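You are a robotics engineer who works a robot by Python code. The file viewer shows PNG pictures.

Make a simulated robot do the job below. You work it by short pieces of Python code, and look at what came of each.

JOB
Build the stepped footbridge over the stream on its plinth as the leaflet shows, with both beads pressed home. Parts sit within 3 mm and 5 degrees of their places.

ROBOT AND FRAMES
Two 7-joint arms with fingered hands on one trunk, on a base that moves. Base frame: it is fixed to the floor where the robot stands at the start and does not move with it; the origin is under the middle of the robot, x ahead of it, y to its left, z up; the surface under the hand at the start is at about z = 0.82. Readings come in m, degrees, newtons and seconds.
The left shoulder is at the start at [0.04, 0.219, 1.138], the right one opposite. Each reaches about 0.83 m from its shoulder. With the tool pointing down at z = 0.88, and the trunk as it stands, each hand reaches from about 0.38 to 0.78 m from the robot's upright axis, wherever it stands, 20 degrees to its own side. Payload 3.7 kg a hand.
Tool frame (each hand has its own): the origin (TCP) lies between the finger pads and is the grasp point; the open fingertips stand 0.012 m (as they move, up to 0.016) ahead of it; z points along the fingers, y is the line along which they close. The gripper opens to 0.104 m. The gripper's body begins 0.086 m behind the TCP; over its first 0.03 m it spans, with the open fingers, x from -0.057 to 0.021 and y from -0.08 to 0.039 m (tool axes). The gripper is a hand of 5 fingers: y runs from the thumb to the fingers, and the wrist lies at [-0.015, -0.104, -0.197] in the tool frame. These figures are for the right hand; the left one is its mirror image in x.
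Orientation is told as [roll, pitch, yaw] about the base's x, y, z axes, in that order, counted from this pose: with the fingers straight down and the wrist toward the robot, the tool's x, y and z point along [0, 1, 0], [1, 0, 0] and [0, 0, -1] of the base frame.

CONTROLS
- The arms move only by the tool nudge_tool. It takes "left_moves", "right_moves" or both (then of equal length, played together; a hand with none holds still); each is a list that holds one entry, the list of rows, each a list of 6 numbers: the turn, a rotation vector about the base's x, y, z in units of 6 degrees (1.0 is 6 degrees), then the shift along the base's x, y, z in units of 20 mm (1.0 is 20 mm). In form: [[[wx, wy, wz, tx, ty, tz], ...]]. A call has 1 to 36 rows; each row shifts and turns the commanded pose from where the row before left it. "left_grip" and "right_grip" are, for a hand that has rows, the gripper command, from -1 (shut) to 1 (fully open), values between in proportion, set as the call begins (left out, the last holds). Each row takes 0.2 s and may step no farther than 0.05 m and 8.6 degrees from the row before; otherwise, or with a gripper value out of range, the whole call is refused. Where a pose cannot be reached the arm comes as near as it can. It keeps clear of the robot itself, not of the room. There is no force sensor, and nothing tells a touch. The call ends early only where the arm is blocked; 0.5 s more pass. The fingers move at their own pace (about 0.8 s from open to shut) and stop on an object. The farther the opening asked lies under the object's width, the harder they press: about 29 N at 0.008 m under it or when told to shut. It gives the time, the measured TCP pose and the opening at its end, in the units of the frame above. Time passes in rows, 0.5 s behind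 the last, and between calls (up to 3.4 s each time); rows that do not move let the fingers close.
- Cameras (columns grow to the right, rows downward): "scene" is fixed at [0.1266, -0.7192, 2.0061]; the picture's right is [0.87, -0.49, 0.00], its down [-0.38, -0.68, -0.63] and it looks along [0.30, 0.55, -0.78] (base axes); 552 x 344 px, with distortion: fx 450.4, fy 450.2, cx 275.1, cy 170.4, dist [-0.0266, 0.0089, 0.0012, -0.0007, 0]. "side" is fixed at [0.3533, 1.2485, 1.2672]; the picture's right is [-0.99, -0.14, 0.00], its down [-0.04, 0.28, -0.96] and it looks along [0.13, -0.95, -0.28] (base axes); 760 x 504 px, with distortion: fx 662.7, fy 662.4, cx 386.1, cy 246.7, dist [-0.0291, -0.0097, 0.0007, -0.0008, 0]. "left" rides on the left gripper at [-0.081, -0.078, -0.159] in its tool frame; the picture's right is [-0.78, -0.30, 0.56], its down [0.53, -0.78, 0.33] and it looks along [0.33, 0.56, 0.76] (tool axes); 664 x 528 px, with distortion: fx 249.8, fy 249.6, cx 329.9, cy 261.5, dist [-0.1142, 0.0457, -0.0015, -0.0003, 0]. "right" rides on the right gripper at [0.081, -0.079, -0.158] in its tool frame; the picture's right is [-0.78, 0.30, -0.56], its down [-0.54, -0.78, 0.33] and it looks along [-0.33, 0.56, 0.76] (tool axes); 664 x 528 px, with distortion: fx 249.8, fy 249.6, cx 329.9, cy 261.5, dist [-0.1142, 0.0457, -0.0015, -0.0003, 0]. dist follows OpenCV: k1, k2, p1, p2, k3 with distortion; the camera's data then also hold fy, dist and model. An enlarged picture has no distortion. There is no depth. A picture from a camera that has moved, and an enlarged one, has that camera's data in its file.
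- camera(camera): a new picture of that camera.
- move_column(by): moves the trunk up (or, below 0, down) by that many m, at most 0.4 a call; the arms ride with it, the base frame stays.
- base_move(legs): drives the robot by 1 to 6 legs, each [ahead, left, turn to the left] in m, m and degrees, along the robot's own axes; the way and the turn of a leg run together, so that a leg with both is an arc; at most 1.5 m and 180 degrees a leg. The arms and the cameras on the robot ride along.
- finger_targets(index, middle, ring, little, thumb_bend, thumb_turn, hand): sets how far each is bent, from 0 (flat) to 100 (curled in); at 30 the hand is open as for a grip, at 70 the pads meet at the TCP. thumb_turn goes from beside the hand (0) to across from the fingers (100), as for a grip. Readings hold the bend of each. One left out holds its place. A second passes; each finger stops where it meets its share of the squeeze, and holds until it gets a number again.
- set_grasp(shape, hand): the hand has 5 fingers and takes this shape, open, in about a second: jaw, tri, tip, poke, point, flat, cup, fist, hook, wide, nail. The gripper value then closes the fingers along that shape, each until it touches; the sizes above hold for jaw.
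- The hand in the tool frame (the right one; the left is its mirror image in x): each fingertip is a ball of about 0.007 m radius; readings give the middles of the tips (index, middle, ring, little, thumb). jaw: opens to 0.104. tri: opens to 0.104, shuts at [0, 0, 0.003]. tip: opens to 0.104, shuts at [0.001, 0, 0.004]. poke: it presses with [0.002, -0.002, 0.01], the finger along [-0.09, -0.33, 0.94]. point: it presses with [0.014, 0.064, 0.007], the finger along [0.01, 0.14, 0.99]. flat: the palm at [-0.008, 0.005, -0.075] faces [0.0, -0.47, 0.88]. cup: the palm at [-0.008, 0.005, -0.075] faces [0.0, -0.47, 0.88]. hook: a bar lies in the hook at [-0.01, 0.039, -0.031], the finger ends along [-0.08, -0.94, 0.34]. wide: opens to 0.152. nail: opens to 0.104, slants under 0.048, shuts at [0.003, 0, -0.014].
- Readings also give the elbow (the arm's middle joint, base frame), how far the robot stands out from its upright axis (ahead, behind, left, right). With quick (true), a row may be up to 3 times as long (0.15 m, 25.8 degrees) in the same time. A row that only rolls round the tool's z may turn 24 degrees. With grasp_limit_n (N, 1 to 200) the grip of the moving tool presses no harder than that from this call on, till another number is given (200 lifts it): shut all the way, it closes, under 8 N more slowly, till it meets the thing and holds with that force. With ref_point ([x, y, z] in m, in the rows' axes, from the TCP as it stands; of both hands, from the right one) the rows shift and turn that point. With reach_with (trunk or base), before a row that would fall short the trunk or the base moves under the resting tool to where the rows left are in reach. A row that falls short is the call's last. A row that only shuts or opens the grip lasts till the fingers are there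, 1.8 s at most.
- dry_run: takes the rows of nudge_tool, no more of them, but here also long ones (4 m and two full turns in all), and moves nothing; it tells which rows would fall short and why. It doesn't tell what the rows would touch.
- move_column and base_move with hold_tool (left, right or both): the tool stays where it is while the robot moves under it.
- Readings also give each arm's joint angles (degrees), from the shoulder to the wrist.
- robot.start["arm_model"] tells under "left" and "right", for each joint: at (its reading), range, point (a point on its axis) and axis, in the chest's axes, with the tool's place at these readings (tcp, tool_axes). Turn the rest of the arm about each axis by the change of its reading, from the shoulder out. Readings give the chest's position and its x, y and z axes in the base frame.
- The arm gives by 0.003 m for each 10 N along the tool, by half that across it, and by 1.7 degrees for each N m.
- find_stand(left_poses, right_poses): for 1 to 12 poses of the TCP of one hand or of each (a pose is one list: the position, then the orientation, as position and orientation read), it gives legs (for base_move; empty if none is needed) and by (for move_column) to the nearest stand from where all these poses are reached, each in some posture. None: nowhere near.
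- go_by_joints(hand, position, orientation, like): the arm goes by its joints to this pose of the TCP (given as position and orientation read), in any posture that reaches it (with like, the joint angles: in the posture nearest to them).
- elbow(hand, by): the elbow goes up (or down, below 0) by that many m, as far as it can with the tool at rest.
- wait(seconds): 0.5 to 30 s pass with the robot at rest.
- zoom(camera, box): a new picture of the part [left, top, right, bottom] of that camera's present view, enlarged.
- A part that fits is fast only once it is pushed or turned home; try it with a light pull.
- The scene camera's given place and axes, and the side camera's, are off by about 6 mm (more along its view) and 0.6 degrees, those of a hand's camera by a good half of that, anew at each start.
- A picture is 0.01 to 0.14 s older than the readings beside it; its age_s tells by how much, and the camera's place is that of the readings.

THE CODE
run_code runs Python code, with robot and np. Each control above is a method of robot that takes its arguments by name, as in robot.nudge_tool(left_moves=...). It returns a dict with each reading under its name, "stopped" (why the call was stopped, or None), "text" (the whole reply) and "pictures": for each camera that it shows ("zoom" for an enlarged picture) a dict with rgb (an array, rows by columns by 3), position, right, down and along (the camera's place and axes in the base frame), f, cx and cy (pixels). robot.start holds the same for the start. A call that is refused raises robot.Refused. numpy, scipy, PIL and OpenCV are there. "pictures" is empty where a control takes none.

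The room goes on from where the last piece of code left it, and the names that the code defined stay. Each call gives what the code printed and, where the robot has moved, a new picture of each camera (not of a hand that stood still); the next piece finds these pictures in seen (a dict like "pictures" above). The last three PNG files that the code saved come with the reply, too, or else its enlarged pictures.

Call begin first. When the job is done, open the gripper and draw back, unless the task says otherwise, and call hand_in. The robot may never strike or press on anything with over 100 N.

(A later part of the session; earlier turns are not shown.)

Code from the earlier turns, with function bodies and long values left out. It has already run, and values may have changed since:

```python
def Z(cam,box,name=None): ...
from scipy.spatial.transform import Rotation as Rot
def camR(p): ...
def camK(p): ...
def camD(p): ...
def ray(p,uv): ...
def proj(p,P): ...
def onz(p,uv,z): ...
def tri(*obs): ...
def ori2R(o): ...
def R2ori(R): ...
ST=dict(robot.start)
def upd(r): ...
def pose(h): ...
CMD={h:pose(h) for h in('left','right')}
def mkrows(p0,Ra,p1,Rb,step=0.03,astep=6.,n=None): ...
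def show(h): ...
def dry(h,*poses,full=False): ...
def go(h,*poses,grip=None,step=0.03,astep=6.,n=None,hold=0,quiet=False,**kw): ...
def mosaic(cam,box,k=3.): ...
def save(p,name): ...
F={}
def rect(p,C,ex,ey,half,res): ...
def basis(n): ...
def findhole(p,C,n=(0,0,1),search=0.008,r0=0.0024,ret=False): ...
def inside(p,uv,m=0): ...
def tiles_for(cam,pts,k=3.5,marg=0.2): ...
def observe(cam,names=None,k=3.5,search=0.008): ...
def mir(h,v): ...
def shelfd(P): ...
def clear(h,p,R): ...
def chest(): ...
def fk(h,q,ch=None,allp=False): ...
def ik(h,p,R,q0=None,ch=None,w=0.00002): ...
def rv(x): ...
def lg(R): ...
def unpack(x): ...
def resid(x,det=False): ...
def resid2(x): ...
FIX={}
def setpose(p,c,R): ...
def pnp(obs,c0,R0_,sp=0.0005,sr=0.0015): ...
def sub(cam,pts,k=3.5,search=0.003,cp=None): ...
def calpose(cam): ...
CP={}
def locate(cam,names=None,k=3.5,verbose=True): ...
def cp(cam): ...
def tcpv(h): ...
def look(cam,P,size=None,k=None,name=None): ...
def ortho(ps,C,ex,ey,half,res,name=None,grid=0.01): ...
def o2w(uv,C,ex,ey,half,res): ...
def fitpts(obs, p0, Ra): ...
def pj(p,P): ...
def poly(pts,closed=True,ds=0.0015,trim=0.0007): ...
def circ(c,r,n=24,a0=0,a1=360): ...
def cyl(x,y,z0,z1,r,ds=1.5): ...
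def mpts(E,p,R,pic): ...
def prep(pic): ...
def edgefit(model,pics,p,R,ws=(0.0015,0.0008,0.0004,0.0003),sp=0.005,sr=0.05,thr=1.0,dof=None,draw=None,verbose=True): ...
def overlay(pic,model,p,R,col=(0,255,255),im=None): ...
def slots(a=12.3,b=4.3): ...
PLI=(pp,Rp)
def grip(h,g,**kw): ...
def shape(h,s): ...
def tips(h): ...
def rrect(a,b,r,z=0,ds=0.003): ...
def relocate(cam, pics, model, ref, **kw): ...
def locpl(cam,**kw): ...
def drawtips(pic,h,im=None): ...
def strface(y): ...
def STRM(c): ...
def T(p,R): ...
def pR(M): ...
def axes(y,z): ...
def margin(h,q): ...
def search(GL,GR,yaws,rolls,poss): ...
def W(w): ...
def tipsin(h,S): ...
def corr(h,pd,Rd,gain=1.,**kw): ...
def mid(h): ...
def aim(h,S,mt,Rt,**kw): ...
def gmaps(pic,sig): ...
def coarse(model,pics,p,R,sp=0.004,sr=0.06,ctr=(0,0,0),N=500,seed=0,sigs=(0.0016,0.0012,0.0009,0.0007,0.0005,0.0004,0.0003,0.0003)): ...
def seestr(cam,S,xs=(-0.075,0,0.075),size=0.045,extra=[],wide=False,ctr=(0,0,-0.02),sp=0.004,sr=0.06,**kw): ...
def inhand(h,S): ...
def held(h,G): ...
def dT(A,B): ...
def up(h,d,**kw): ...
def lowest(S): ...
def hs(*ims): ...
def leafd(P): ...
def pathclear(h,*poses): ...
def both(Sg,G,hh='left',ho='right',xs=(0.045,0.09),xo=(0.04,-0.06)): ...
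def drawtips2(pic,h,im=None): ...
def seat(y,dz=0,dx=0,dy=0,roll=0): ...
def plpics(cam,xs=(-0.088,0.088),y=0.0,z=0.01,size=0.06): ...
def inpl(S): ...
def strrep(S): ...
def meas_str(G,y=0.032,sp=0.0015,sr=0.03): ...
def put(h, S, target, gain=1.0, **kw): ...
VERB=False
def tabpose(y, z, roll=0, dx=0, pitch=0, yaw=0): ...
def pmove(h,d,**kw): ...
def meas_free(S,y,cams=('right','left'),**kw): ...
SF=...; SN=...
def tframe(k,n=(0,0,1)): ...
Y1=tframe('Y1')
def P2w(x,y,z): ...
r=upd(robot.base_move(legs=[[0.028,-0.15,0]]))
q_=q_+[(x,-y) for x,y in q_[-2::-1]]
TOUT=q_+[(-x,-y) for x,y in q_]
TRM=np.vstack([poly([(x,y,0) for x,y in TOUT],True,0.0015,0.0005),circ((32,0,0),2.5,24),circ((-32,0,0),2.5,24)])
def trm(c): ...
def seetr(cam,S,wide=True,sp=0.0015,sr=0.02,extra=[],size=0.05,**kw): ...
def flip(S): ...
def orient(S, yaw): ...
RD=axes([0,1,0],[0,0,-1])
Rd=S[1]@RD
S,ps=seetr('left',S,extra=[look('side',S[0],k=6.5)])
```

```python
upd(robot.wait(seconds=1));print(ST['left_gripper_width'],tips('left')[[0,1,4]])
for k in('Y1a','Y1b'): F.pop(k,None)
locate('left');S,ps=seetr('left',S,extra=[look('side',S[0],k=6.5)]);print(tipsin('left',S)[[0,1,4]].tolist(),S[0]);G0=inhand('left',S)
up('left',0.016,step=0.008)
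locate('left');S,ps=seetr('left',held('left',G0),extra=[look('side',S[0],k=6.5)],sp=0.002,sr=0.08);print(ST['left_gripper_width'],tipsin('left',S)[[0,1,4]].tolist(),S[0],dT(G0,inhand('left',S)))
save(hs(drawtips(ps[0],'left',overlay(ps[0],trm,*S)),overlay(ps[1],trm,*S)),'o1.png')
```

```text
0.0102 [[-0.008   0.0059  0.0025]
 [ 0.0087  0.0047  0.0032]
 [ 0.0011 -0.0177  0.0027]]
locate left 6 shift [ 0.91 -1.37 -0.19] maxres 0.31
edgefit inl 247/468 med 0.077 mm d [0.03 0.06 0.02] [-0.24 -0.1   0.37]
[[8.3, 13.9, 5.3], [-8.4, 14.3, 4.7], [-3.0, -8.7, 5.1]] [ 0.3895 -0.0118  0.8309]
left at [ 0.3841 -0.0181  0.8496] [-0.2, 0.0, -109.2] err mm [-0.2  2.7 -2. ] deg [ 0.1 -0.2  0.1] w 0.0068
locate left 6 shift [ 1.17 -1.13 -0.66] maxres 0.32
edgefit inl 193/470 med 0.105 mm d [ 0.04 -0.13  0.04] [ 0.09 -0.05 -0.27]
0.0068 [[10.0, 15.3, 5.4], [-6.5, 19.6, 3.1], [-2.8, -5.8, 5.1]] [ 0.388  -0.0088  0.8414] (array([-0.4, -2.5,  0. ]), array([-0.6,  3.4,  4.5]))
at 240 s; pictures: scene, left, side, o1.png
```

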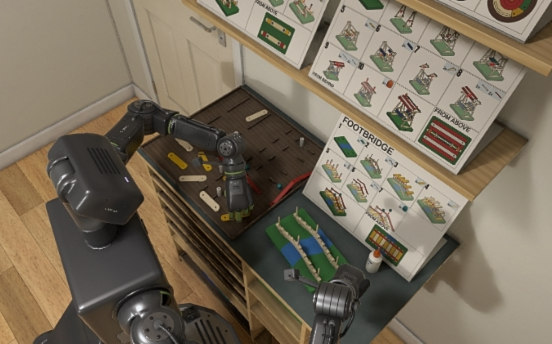

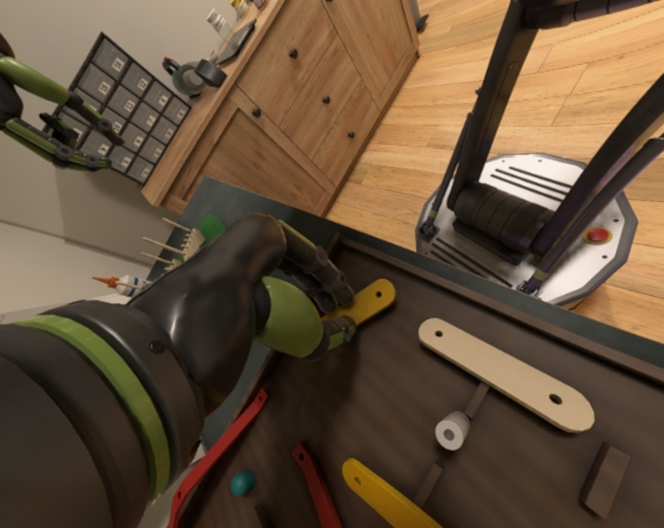

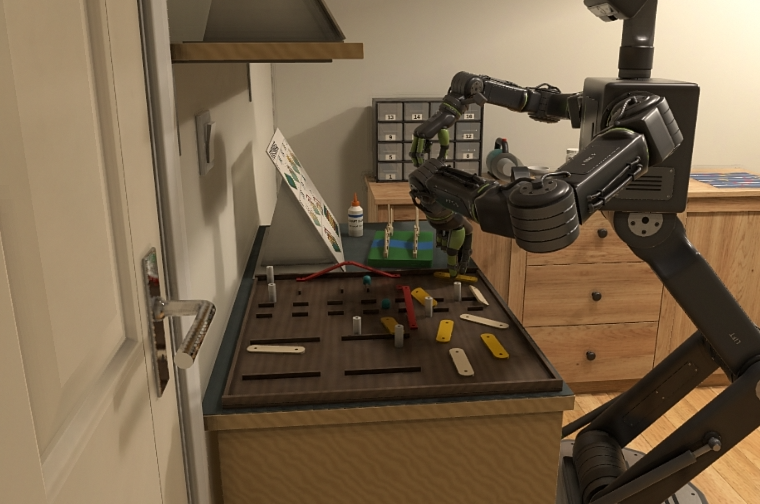

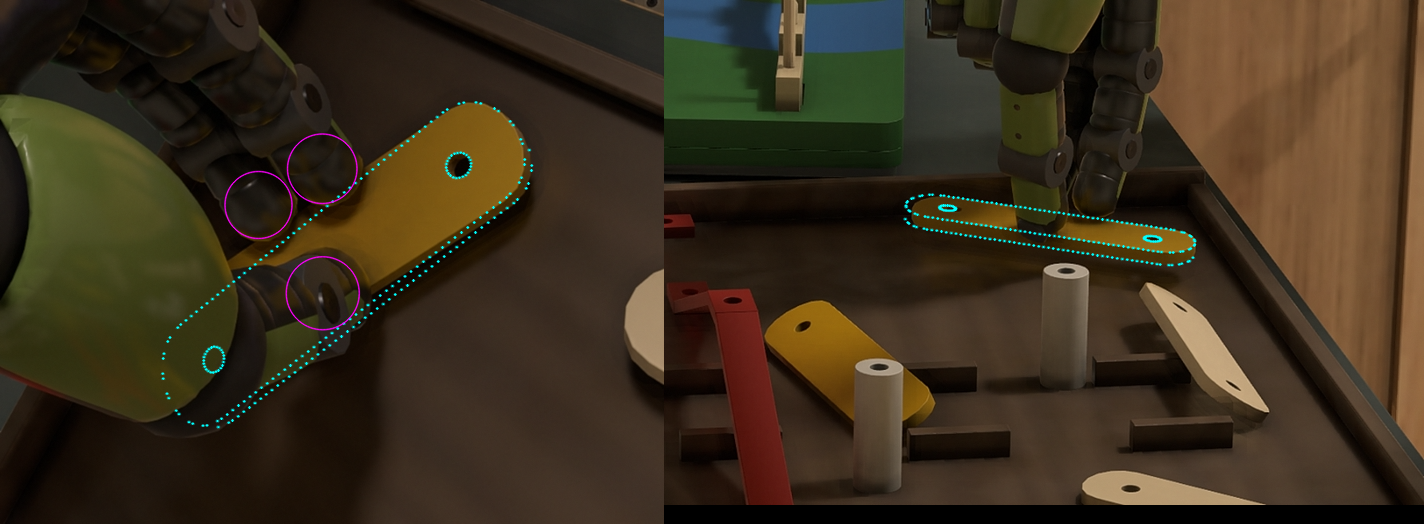

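```python
G1=inhand('left',S)
upd(robot.wait(seconds=4))
locate('left');S,ps=seetr('left',held('left',G1),extra=[look('side',S[0],k=6.5)],sp=0.002,sr=0.08);print(ST['left_gripper_width'],tipsin('left',S)[[0,1,4]].tolist(),S[0],dT(G1,inhand('left',S)))
save(hs(drawtips(ps[0],'left',overlay(ps[0],trm,*S)),ps[1]),'o1.png')
```

```text
locate left 6 shift [ 1.56 -1.09 -0.41] maxres 0.36
edgefit inl 210/470 med 0.106 mm d [0.11 0.1  0.1 ] [ 0.02 -0.21  0.23]
0.0068 [[10.1, 15.5, 5.2], [-6.3, 20.0, 2.8], [-2.8, -5.4, 4.9]] [ 0.3884 -0.0087  0.842 ] (array([ 0. , -0.4,  0.2]), array([0.1, 0.2, 0.6]))
at 244 s; pictures: scene, side, o1.png
```

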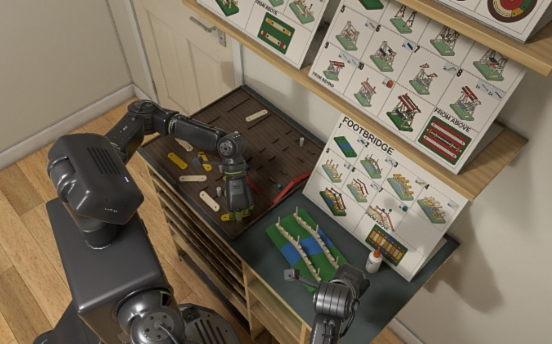

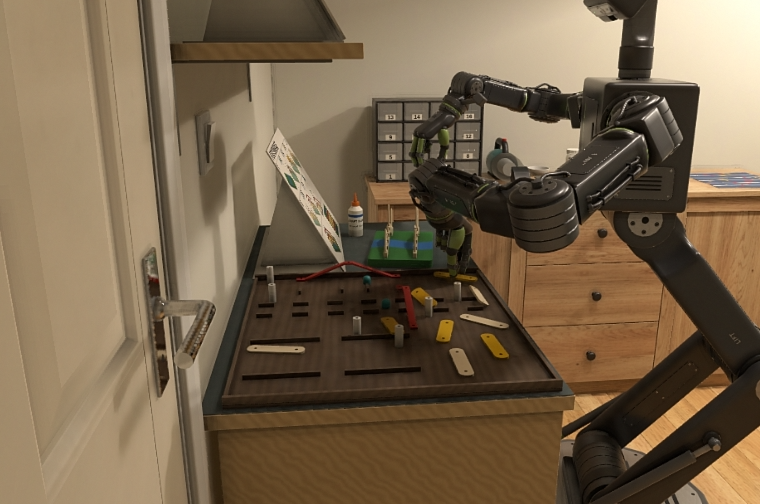

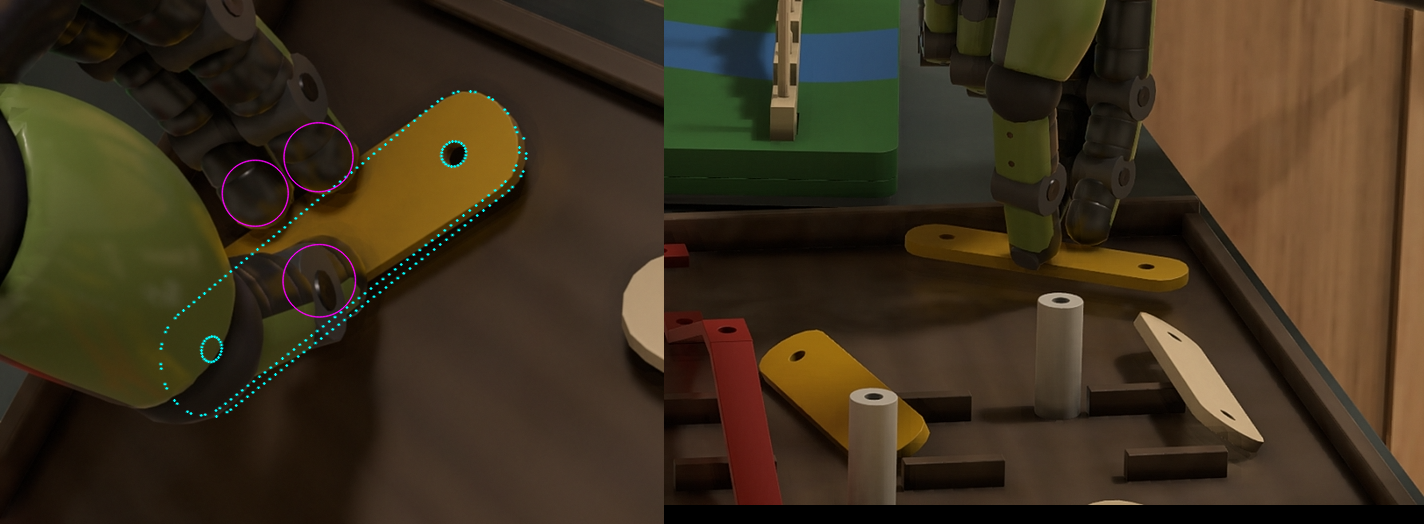

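```python
up('left',-0.010,step=0.005)
grip('left',W(0.034))
up('left',0.035,step=0.01)
shape('left','nail');grip('left',W(0.032));upd(robot.wait(seconds=0.5));print(ST['left_gripper_width'],tips('left')[[0,4]])
locate('left')
S0_=(np.r_[S[0][:2],0.8307],rv([0,0,np.arctan2(S[1][1,0],S[1][0,0])]))
S,ps=seetr('left',S0_,extra=[look('side',S[0],k=6.5)],sp=0.003,sr=0.06);print(S,tipsin('left',S)[[0,4]].tolist())
save(hs(drawtips(ps[0],'left',overlay(ps[0],trm,*S)),overlay(ps[1],trm,*S)),'o1.png')
```

```text
left at [ 0.385  -0.0197  0.8398] [-0.2, -0.1, -109.1] err mm [ 0.7  1.1 -1.8] deg [-0.  -0.1  0.2] w 0.0068
left at [ 0.385  -0.0211  0.8765] [-0.1, 0.0, -109.1] err mm [ 0.7 -0.3 -0.1] deg [ 0.1 -0.3  0.2] w 0.0339
0.0326 [[-0.0021  0.0226 -0.014 ]
 [-0.0022 -0.0244 -0.0151]]
locate left 6 shift [ 0.77 -1.12 -0.27] maxres 0.35
edgefit inl 327/466 med 0.072 mm d [ 0.09 -0.32 -0.09] [ 0.44 -0.22 -0.33]
(array([ 0.3867, -0.0141,  0.8309]), array([[-0.9636, -0.2673,  0.001 ],
       [ 0.2673, -0.9636, -0.0021],
       [ 0.0015, -0.0017,  1.    ]])) [[2.3, 31.1, 59.3], [-0.7, -15.8, 60.2]]
at 251 s; pictures: scene, left, side, o1.png
```

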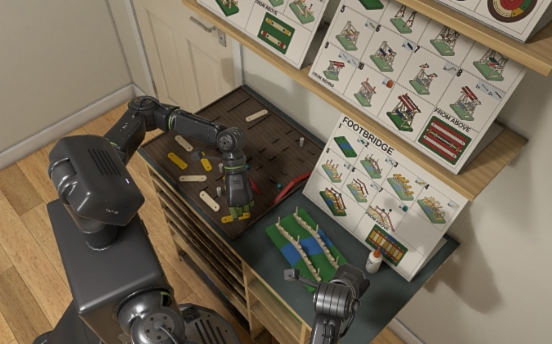

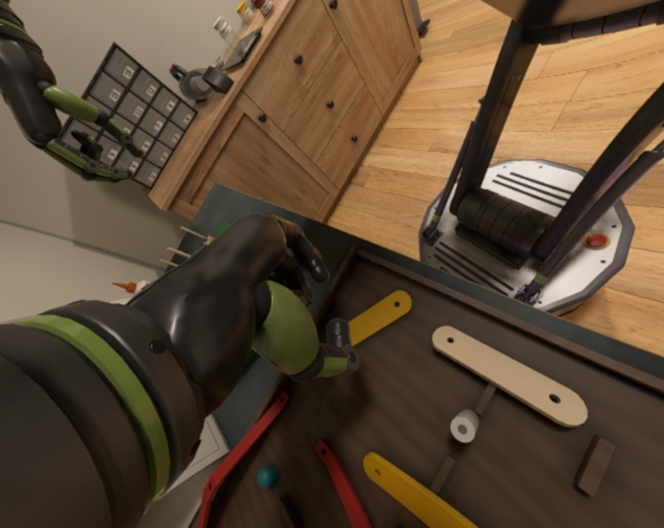

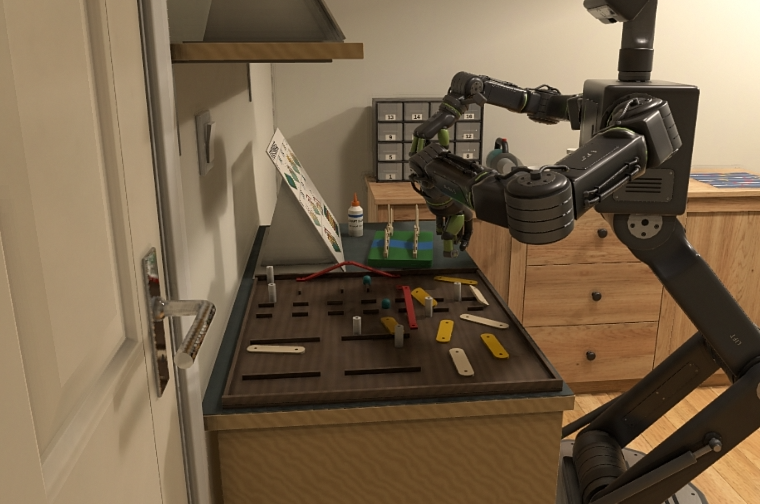

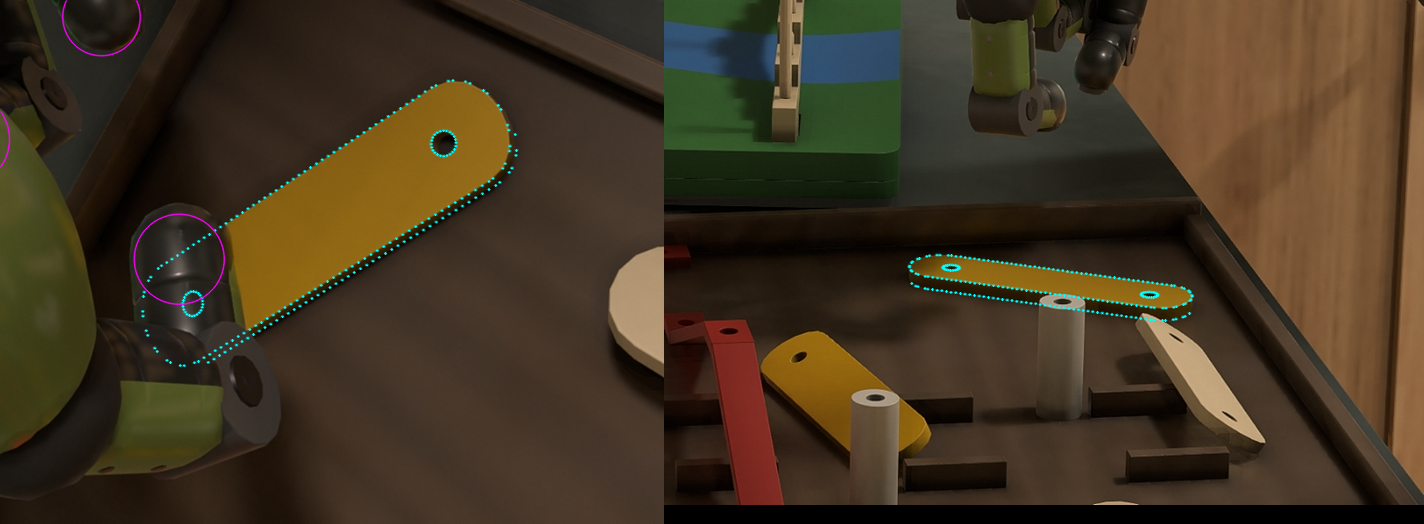

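```python
S=(np.r_[S[0][:2],0.8307],rv([0,0,np.arctan2(S[1][1,0],S[1][0,0])]))
aim('left',S,[0,0,14],RD,step=0.015);locate('left');print(tipsin('left',S)[[0,4]].tolist())
aim('left',S,[0,0,3],RD,step=0.004);locate('left');print(tipsin('left',S)[[0,4]].tolist(),tips('left')[[0,4]])
a=look('side',S[0],k=6.5);b=look('left',S[0],0.04)
save(hs(drawtips(b,'left'),a),'o1.png')
```

```text
left at [ 0.3896 -0.0121  0.8283] [-0.2, -0.2, -105.4] err mm [ 2.4  1.2 -2.4] deg [-0.2  0.   0. ] w 0.0326
locate left 5 shift [-0.27 -0.1   0.37] maxres 0.31
[[-0.2, 20.4, 12.4], [-0.0, -26.6, 13.2]]
left at [ 0.3865 -0.016   0.8211] [-0.2, 0.4, -105.2] err mm [0.2 0.2 0.3] deg [0.1 0.1 0.3] w 0.0326
locate left 4 shift [ 1.67  0.33 -0.52] maxres 0.31
[[0.4, 24.0, 3.8], [0.5, -23.0, 5.2]] [[-0.0021  0.0226 -0.014 ]
 [-0.0022 -0.0244 -0.0151]]
at 253 s; pictures: scene, left, side, o1.png
```

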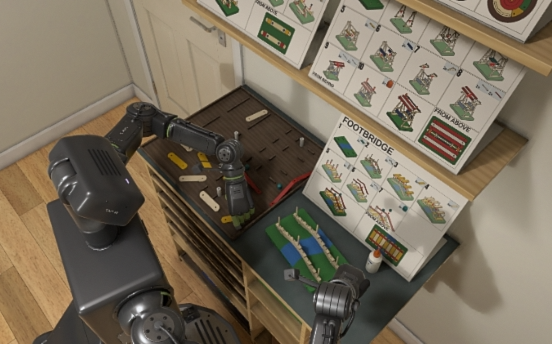

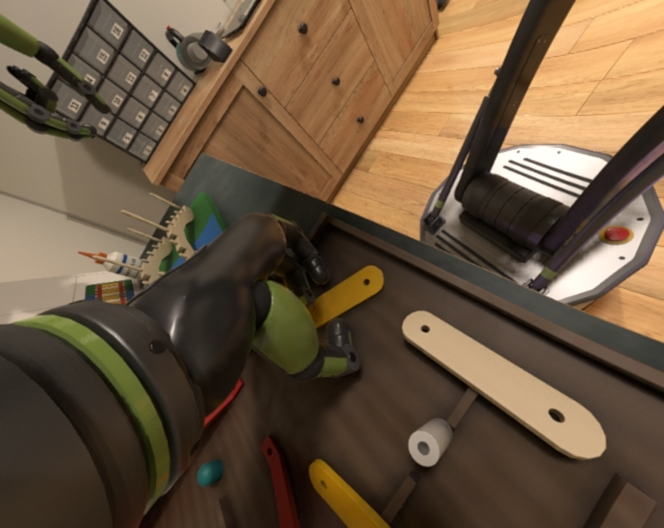

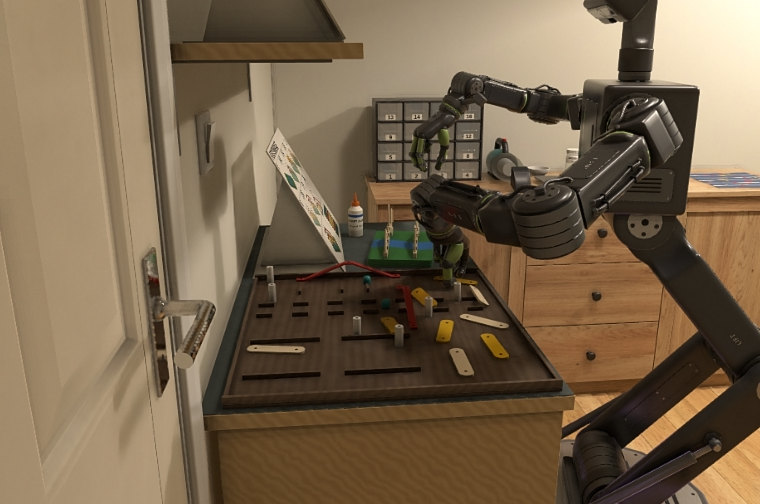

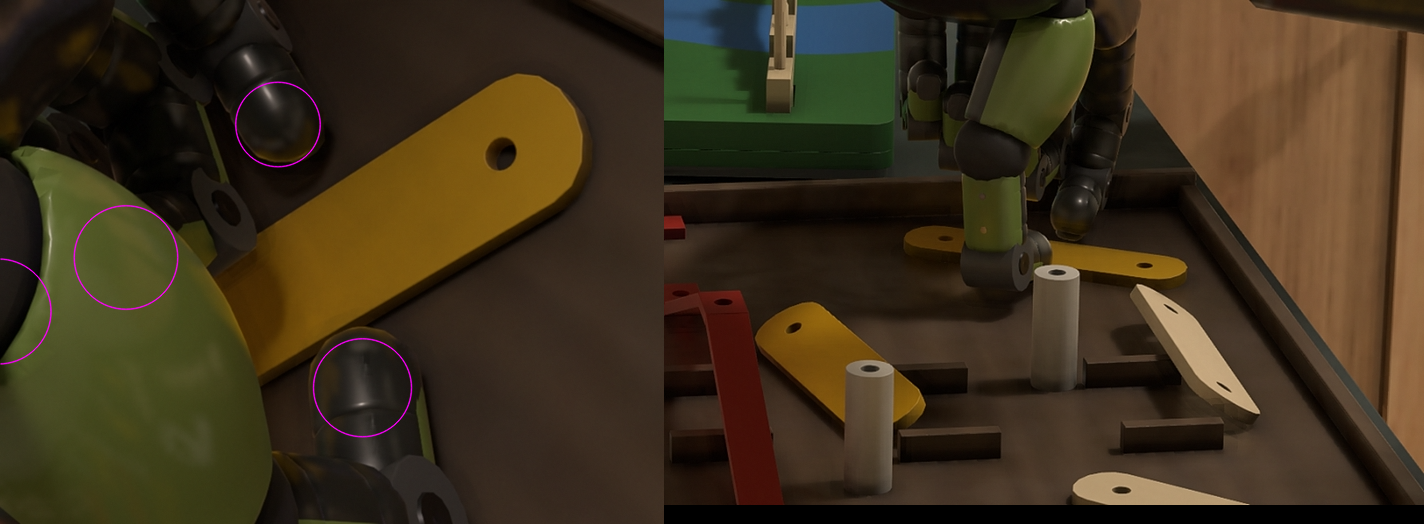

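```python
up('left',-0.002);locate('left');print(tipsin('left',S)[[0,4]].tolist(),tips('left')[[0,4]])
grip('left',-1,grasp_limit_n=5);upd(robot.wait(seconds=1.5));print(ST['left_gripper_width'],tips('left')[[0,4]])
locate('left');S,ps=seetr('left',S,extra=[look('side',S[0],k=6.5)],sp=0.003,sr=0.06);print(tipsin('left',S)[[0,4]].tolist(),S[0]);G0=inhand('left',S)
up('left',0.016,step=0.008);upd(robot.wait(seconds=1.5))
locate('left');S,ps=seetr('left',held('left',G0),extra=[look('side',S[0],k=6.5)],sp=0.002,sr=0.08);print(ST['left_gripper_width'],tipsin('left',S)[[0,4]].tolist(),S[0],dT(G0,inhand('left',S)))
save(hs(drawtips(ps[0],'left',overlay(ps[0],trm,*S)),overlay(ps[1],trm,*S)),'o1.png')
```

```text
left at [ 0.3871 -0.0147  0.8185] [-0.1, 0.4, -105.2] err mm [ 0.8  1.5 -0.3] deg [ 0.1 -0.   0.3] w 0.0323
locate left 4 shift [ 1.04 -0.6   0.09] maxres 0.41
[[0.5, 23.8, 1.9], [0.6, -23.2, 3.3]] [[-0.0021  0.0226 -0.014 ]
 [-0.0022 -0.0244 -0.0151]]
0.0169 [[-0.0029  0.0147 -0.0145]
 [-0.0023 -0.0176 -0.0151]]
locate left 4 shift [ 1.57 -0.82 -0.13] maxres 0.65
edgefit inl 238/468 med 0.091 mm d [-0.   -0.14 -0.06] [-0.57  0.18 -0.07]
[[0.6, 16.3, 2.2], [0.1, -16.0, 3.0]] [ 0.3866 -0.0133  0.8311]
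left at [ 0.3863 -0.0143  0.8323] [0.1, 0.4, -105.3] err mm [ 0.   1.9 -2.5] deg [ 0.  -0.2  0.2] w 0.0163
locate left 5 shift [ 1.84 -1.12  0.44] maxres 0.61
edgefit inl 243/466 med 0.084 mm d [-0.03 -0.    0.01] [-0.16  0.03  0.01]
0.0163 [[-0.3, 16.6, 2.7], [-0.2, -16.0, 3.0]] [ 0.3864 -0.0132  0.8442] (array([-0.1, -0.2, -1. ]), array([ 1.9,  8.7, -1.7]))
at 259 s; pictures: scene, left, side, o1.png
```

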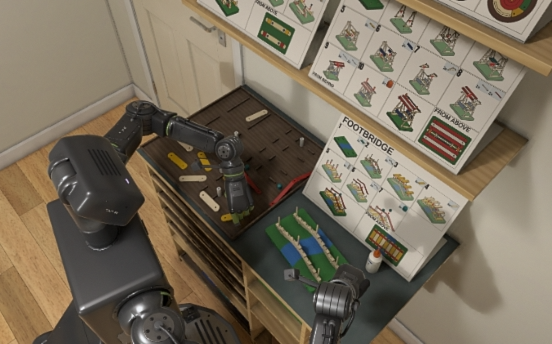

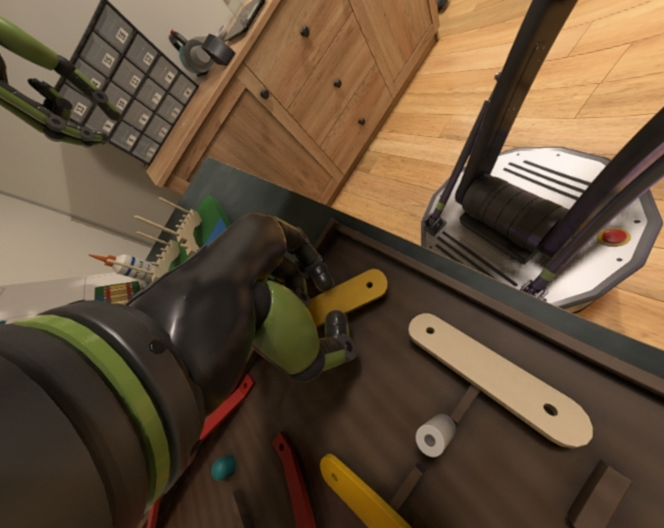

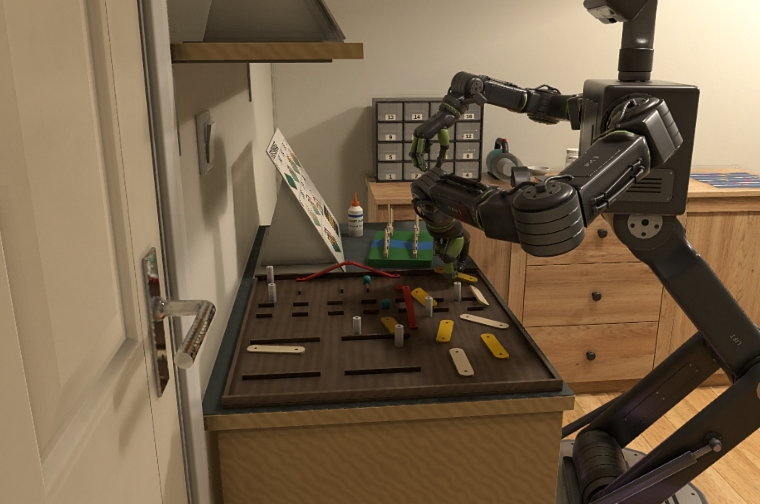

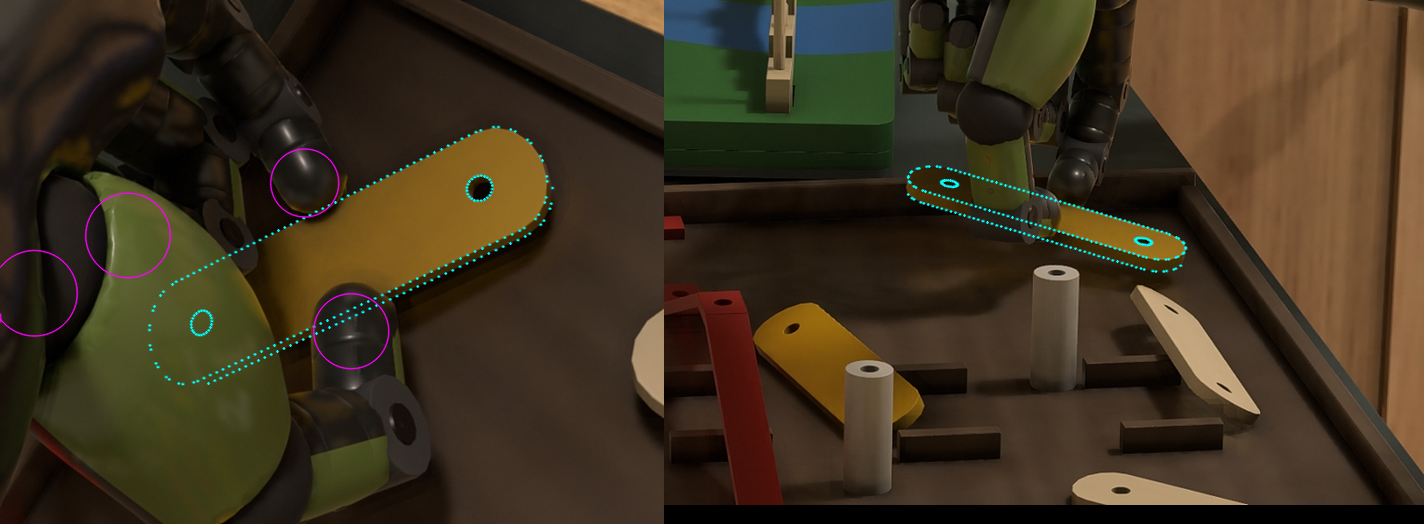

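```python
G1=inhand('left',S)
def xf(E,M): E=E.copy();E[:,:3]=E[:,:3]@M[:3,:3].T+M[:3,3];E[:,3:6]=E[:,3:6]@M[:3,:3].T;return E
PEGS=np.vstack([cyl(s_*x,0,z+1,z+5,2,1.3) for x,z in((24,-8),(48,-16),(72,-24)) for s_ in(-1,1)])
STP={'N':inpl(SN),'F':inpl(SF)}
EXTRA=[]
def BRM(c):
    E=[rrect(118,70,8,0,0.003)]
    for M in STP.values():
        cl=M[:3,:3].T@(c-M[:3,3]);e=STRM(cl);e=e[e[:,2]>-0.0442];E.append(xf(np.vstack([e,PEGS]),M))
    for mdl,M in EXTRA:
        E.append(xf(mdl(M[:3,:3].T@(c-M[:3,3])) if callable(mdl) else mdl,M))
    return np.vstack(E)
def brpics(cam,pts,size=0.055):
    CP.pop(cam,None); ps=[look(cam,P2w(*a),size) for a in pts]
    if cam not in FIX:
        p,R=coarse(BRM,ps,*PLI,sp=0.0015,sr=0.003,N=150,sigs=(0.001,0.0007,0.0004))
        p,R=edgefit(BRM,ps,p,R,sp=0.002,sr=0.003,ws=(0.0008,0.0004,0.0003),verbose=VERB)
        dR=PLI[1]@R.T;c,Rc=ps[0]['position'],camR(ps[0]);c2=PLI[0]+dR@(c-p);R2=Rc@dR.T;CP[cam]=(c2,R2,ST['time'])
        for q in ps: q['position']=c2;q['right'],q['down'],q['along']=R2
    return ps
def seatz(k): return 44-8*abs(k-5)
def trpose(k,h,roll=0,dx=0,dy=0):
    # tread k (1..9 from the left), its underside h mm over its seat; tread y along the bridge
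    return T(*PLI)@T(np.array([(k-5)*24+dx,dy,seatz(k)+h+2])/1000,Rot.from_euler('xz',[roll,-90],degrees=True).as_matrix())@T([0,0,0.002],np.eye(3))
def trrep(S,k):
    D=inpl(S);o=[]
    for sx,nm in((1,'N'),(-1,'F')):
        hb=(D@np.array([sx*0.032,0,-0.004,1]))[:3]*1000;M=STP[nm]
        zz=hb[2]-seatz(k);pg=(M@np.array([(k-5)*0.024,0,(seatz(k)-44+np.clip(zz,0,49 if k in(1,5,9) else 8))/1000,1]))[:3]*1000
        o.append(np.r_[hb[:2]-pg[:2],zz])
    print('holes vs pegs N',o[0].round(2),'F',o[1].round(2),'tilt',np.degrees(lg(trpose(k,0)[:3,:3].T@S[1])).round(1));return np.array(o)
def meas_tr(G,k,h='left',sp=0.0015,sr=0.04,S=None,cams=('left','right','side')):
    x=(k-5)*24;ps=[];S=S or held(h,G)
    for c in cams:
        if c=='side': ps.append(look(c,S[0],k=6.5))
        else:
            brpics(c,[(x,-20,seatz(k)),(-x/2+(40 if k==5 else 0),-30,15)]);ps.append(look(c,S[0],0.045))
    S=coarse(trm,ps,*S,sp=sp,sr=sr,N=400,sigs=(0.0012,0.0009,0.0007,0.0005,0.0004,0.0003));S=edgefit(trm,ps,*S,ws=(0.0008,0.0004,0.0003),verbose=True)
    o=trrep(S,k);save(hs(*[overlay(q,trm,*S)[:504,30:-30] for q in ps]),'o1.png')
    return S,inhand(h,S),o,ps
tg=pR(trpose(1,62)@np.linalg.inv(G1));print(tg[0],R2ori(tg[1]))
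go('right',([0.50,-0.46,0.93],[0,0,60]))
wl=[(CMD['left'][0]+[0,0,0.08],None),(tg[0]+[0,0,0.02],tg[1]),tg];pathclear('left',*wl)
go('left',*wl,step=0.02,astep=4)
VERB=True
S,G2,o,ps=meas_tr(G1,1);print(dT(G1,G2))
```

```text
[ 0.5114 -0.1184  0.9091] [ -8.4328   2.3531 -84.2326]
right at [ 0.4994 -0.4585  0.9314] [-0.2, -0.2, 60.0] err mm [-0.6  1.5  1.4] deg [ 0.1 -0.3 -0. ] w 0.026
left clear shelf 0.089 leaflet 0.107 lowest z 0.820
left at [ 0.5118 -0.1158  0.9092] [-8.6, 2.4, -84.4] err mm [0.4 2.6 0.1] deg [ 0.   0.2 -0.2] w 0.0163
edgefit inl 500/865 med 0.058 mm d [-0.07  0.13  0.09] [-0.05  0.06  0.  ]
edgefit inl 730/991 med 0.069 mm d [ 0.02 -0.16 -0.05] [ 0.1  -0.05  0.03]
edgefit inl 321/703 med 0.093 mm d [ 0.04  0.   -0.03] [0.53 0.1  0.01]
holes vs pegs N [ 2.23  0.24 60.47] F [-0.97  1.03 61.74] tilt [-0.1  1.1  2.8]
(array([ 0.3,  0.7, -2. ]), array([0. , 1.2, 3. ]))
at 264 s; pictures: scene, right, left, side, o1.png
```

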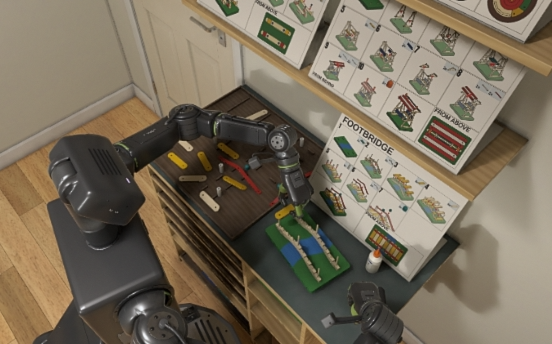

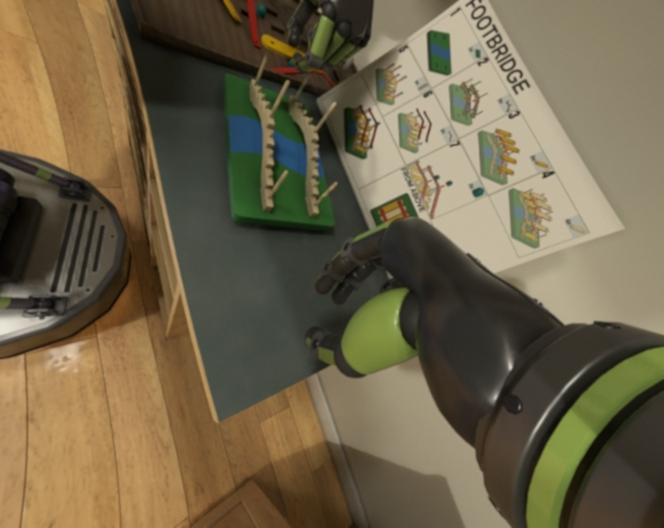

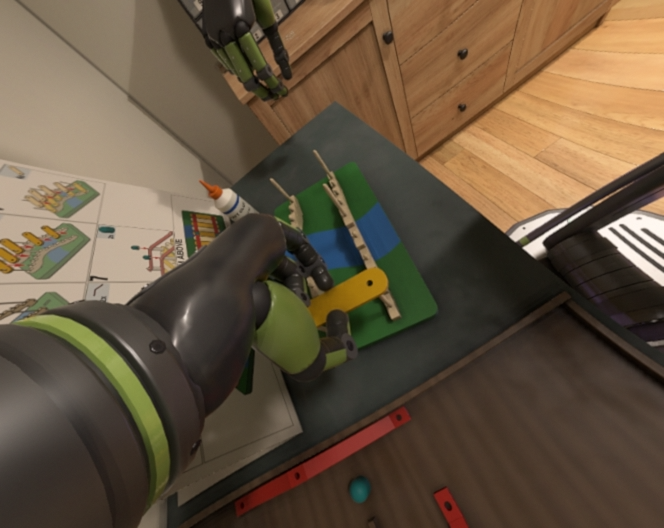

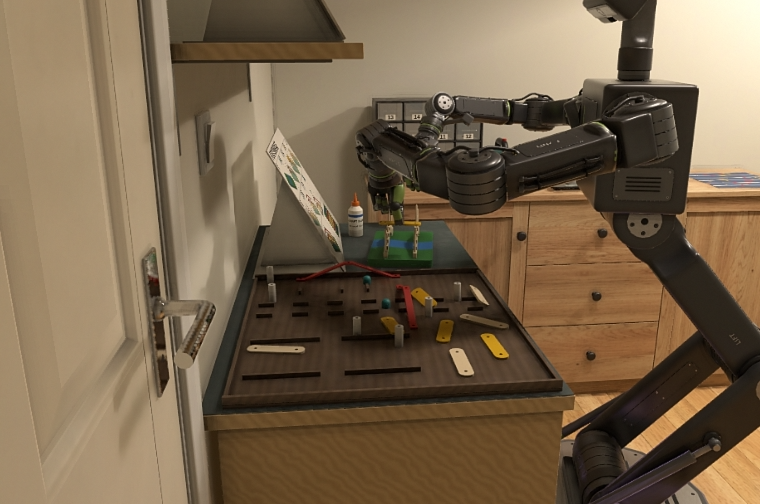

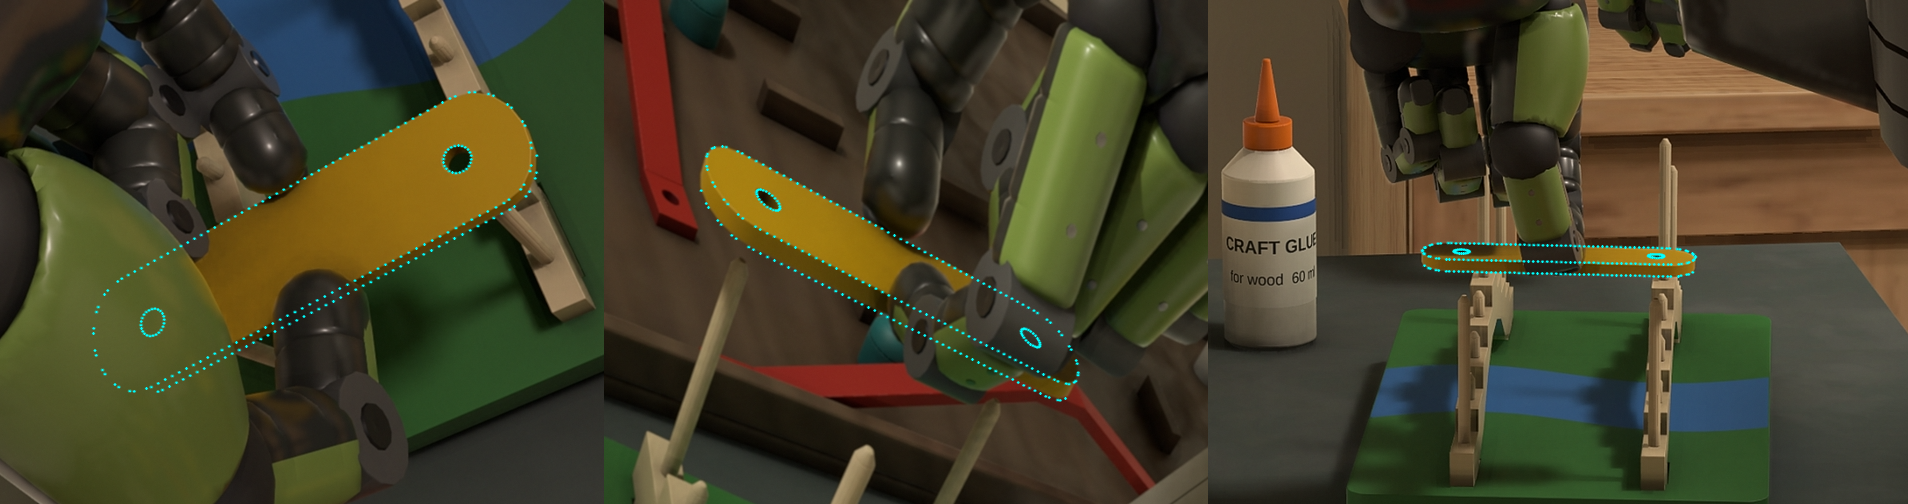

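```python
VERB=False
def trtarget(k,h,roll=0,dx=0):
    zz=np.clip(h,0,49 if k in(1,5,9) else 8)
    a,b=[(STP[nm]@np.array([(k-5)*0.024,0,(seatz(k)-44+zz)/1000,1]))[:3] for nm in 'NF']
    m_=(a+b)/2;yaw=np.degrees(np.arctan2(a[1]-b[1],a[0]-b[0]))
    # the middle of the underside goes to height h
    return T(*PLI)@T([m_[0]+dx/1000,m_[1],(seatz(k)+h)/1000],Rot.from_euler('xz',[roll,yaw],degrees=True).as_matrix())@T([0,0,0.004],np.eye(3))
def line_up(S,G,k,h,tol=0.8,roll=0,tries=4,hand='left',**kw):
    for i in range(tries):
        put(hand,S,trtarget(k,h,roll),gain=1 if i==0 else 0.8,step=0.005,astep=2,quiet=True)
        S,G,o,ps=meas_tr(G,k,hand,**kw)
        if np.hypot(o[:,0],o[:,1]).max()<tol: return S,G,o,True
    return S,G,o,False
S,G3,o,ok=line_up(S,G2,1,52)
if ok:
    put('left',S,trtarget(1,44),step=0.003,astep=2,gain=1)
    S,G4,o,ps=meas_tr(G3,1);print(dT(G3,G4))
```

```text
edgefit inl 315/703 med 0.093 mm d [ 0.08 -0.04 -0.06] [ 0.65  0.12 -0.  ]
holes vs pegs N [ 0.45 -0.58 51.19] F [ 0.32  0.29 51.79] tilt [-0.1  0.5  0.1]
left at [ 0.511  -0.1171  0.8912] [-10.3, 2.2, -87.2] err mm [ 0.4  0.3 -1.2] deg [0.1 0.2 0.1] w 0.0163
edgefit inl 238/704 med 0.165 mm d [ 0.01  0.05 -0.  ] [ 0.96  0.15 -0.09]
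holes vs pegs N [-0.76  0.49 42.3 ] F [ 0.53  1.34 42.18] tilt [-1.1 -0.1 -1.2]
(array([-0.2, -0.6,  1.7]), array([-1.5,  0.2, -1.3]))
at 266 s; pictures: scene, left, side, o1.png
```

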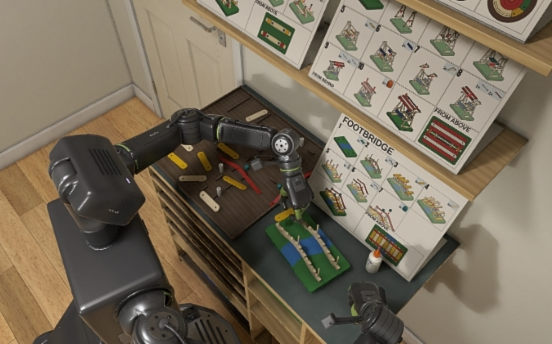

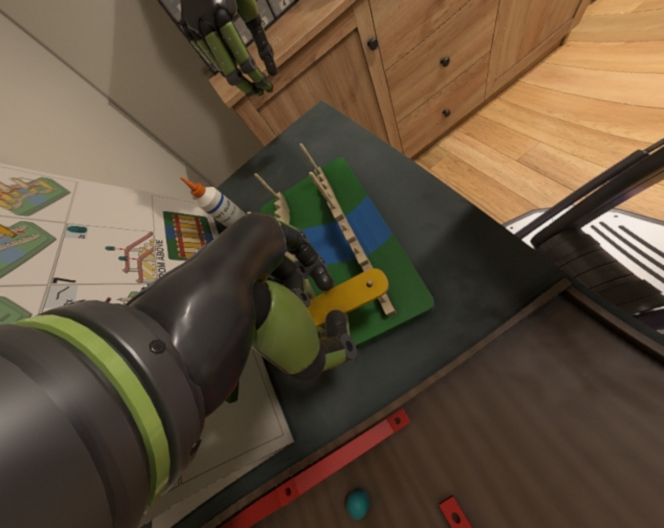

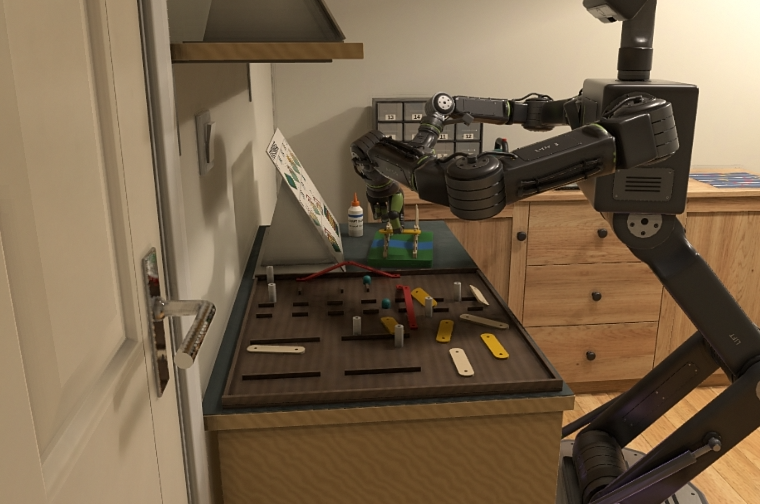

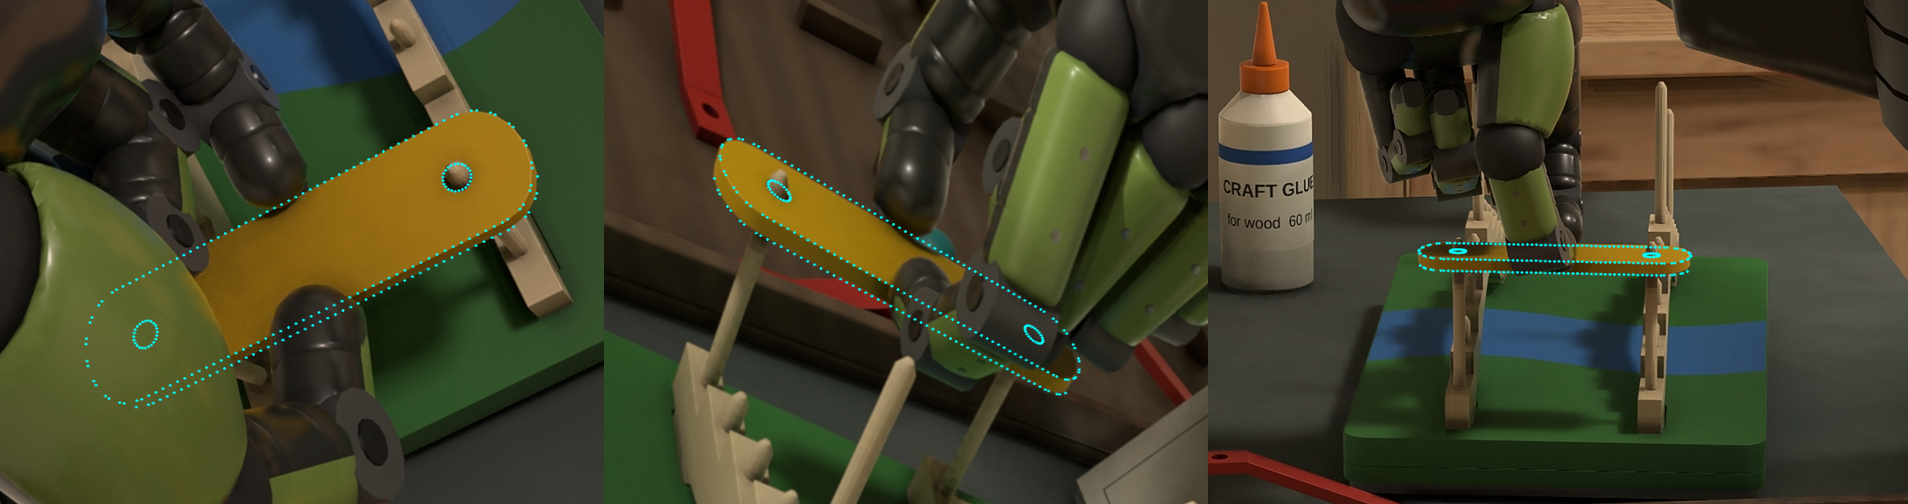

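```python
pmove('left',[0,-0.7,-12],step=0.003)
S,G4,o,ps=meas_tr(G4,1)
grip('left',W(0.034))
S,_,o,ps=meas_tr(None,1,S=pR(trtarget(1,0)))
```

```text
left at [ 0.5123 -0.1188  0.8796] [-10.1, 2.2, -87.1] err mm [ 2.4 -1.3 -0.8] deg [0.1 0.  0.2] w 0.0163
edgefit inl 252/702 med 0.144 mm d [0.09 0.08 0.07] [0.58 0.09 0.08]
holes vs pegs N [-0.93  0.48 30.17] F [ 0.41  1.28 32.15] tilt [-1.1  1.8 -1.2]
edgefit inl 405/700 med 0.077 mm d [-0.06 -0.03  0.11] [0.42 0.   0.06]
holes vs pegs N [0.64 0.29 0.02] F [ 0.74  1.07 -0.02] tilt [-0.1 -0.  -0.1]
at 268 s; pictures: scene, left, side, o1.png
```

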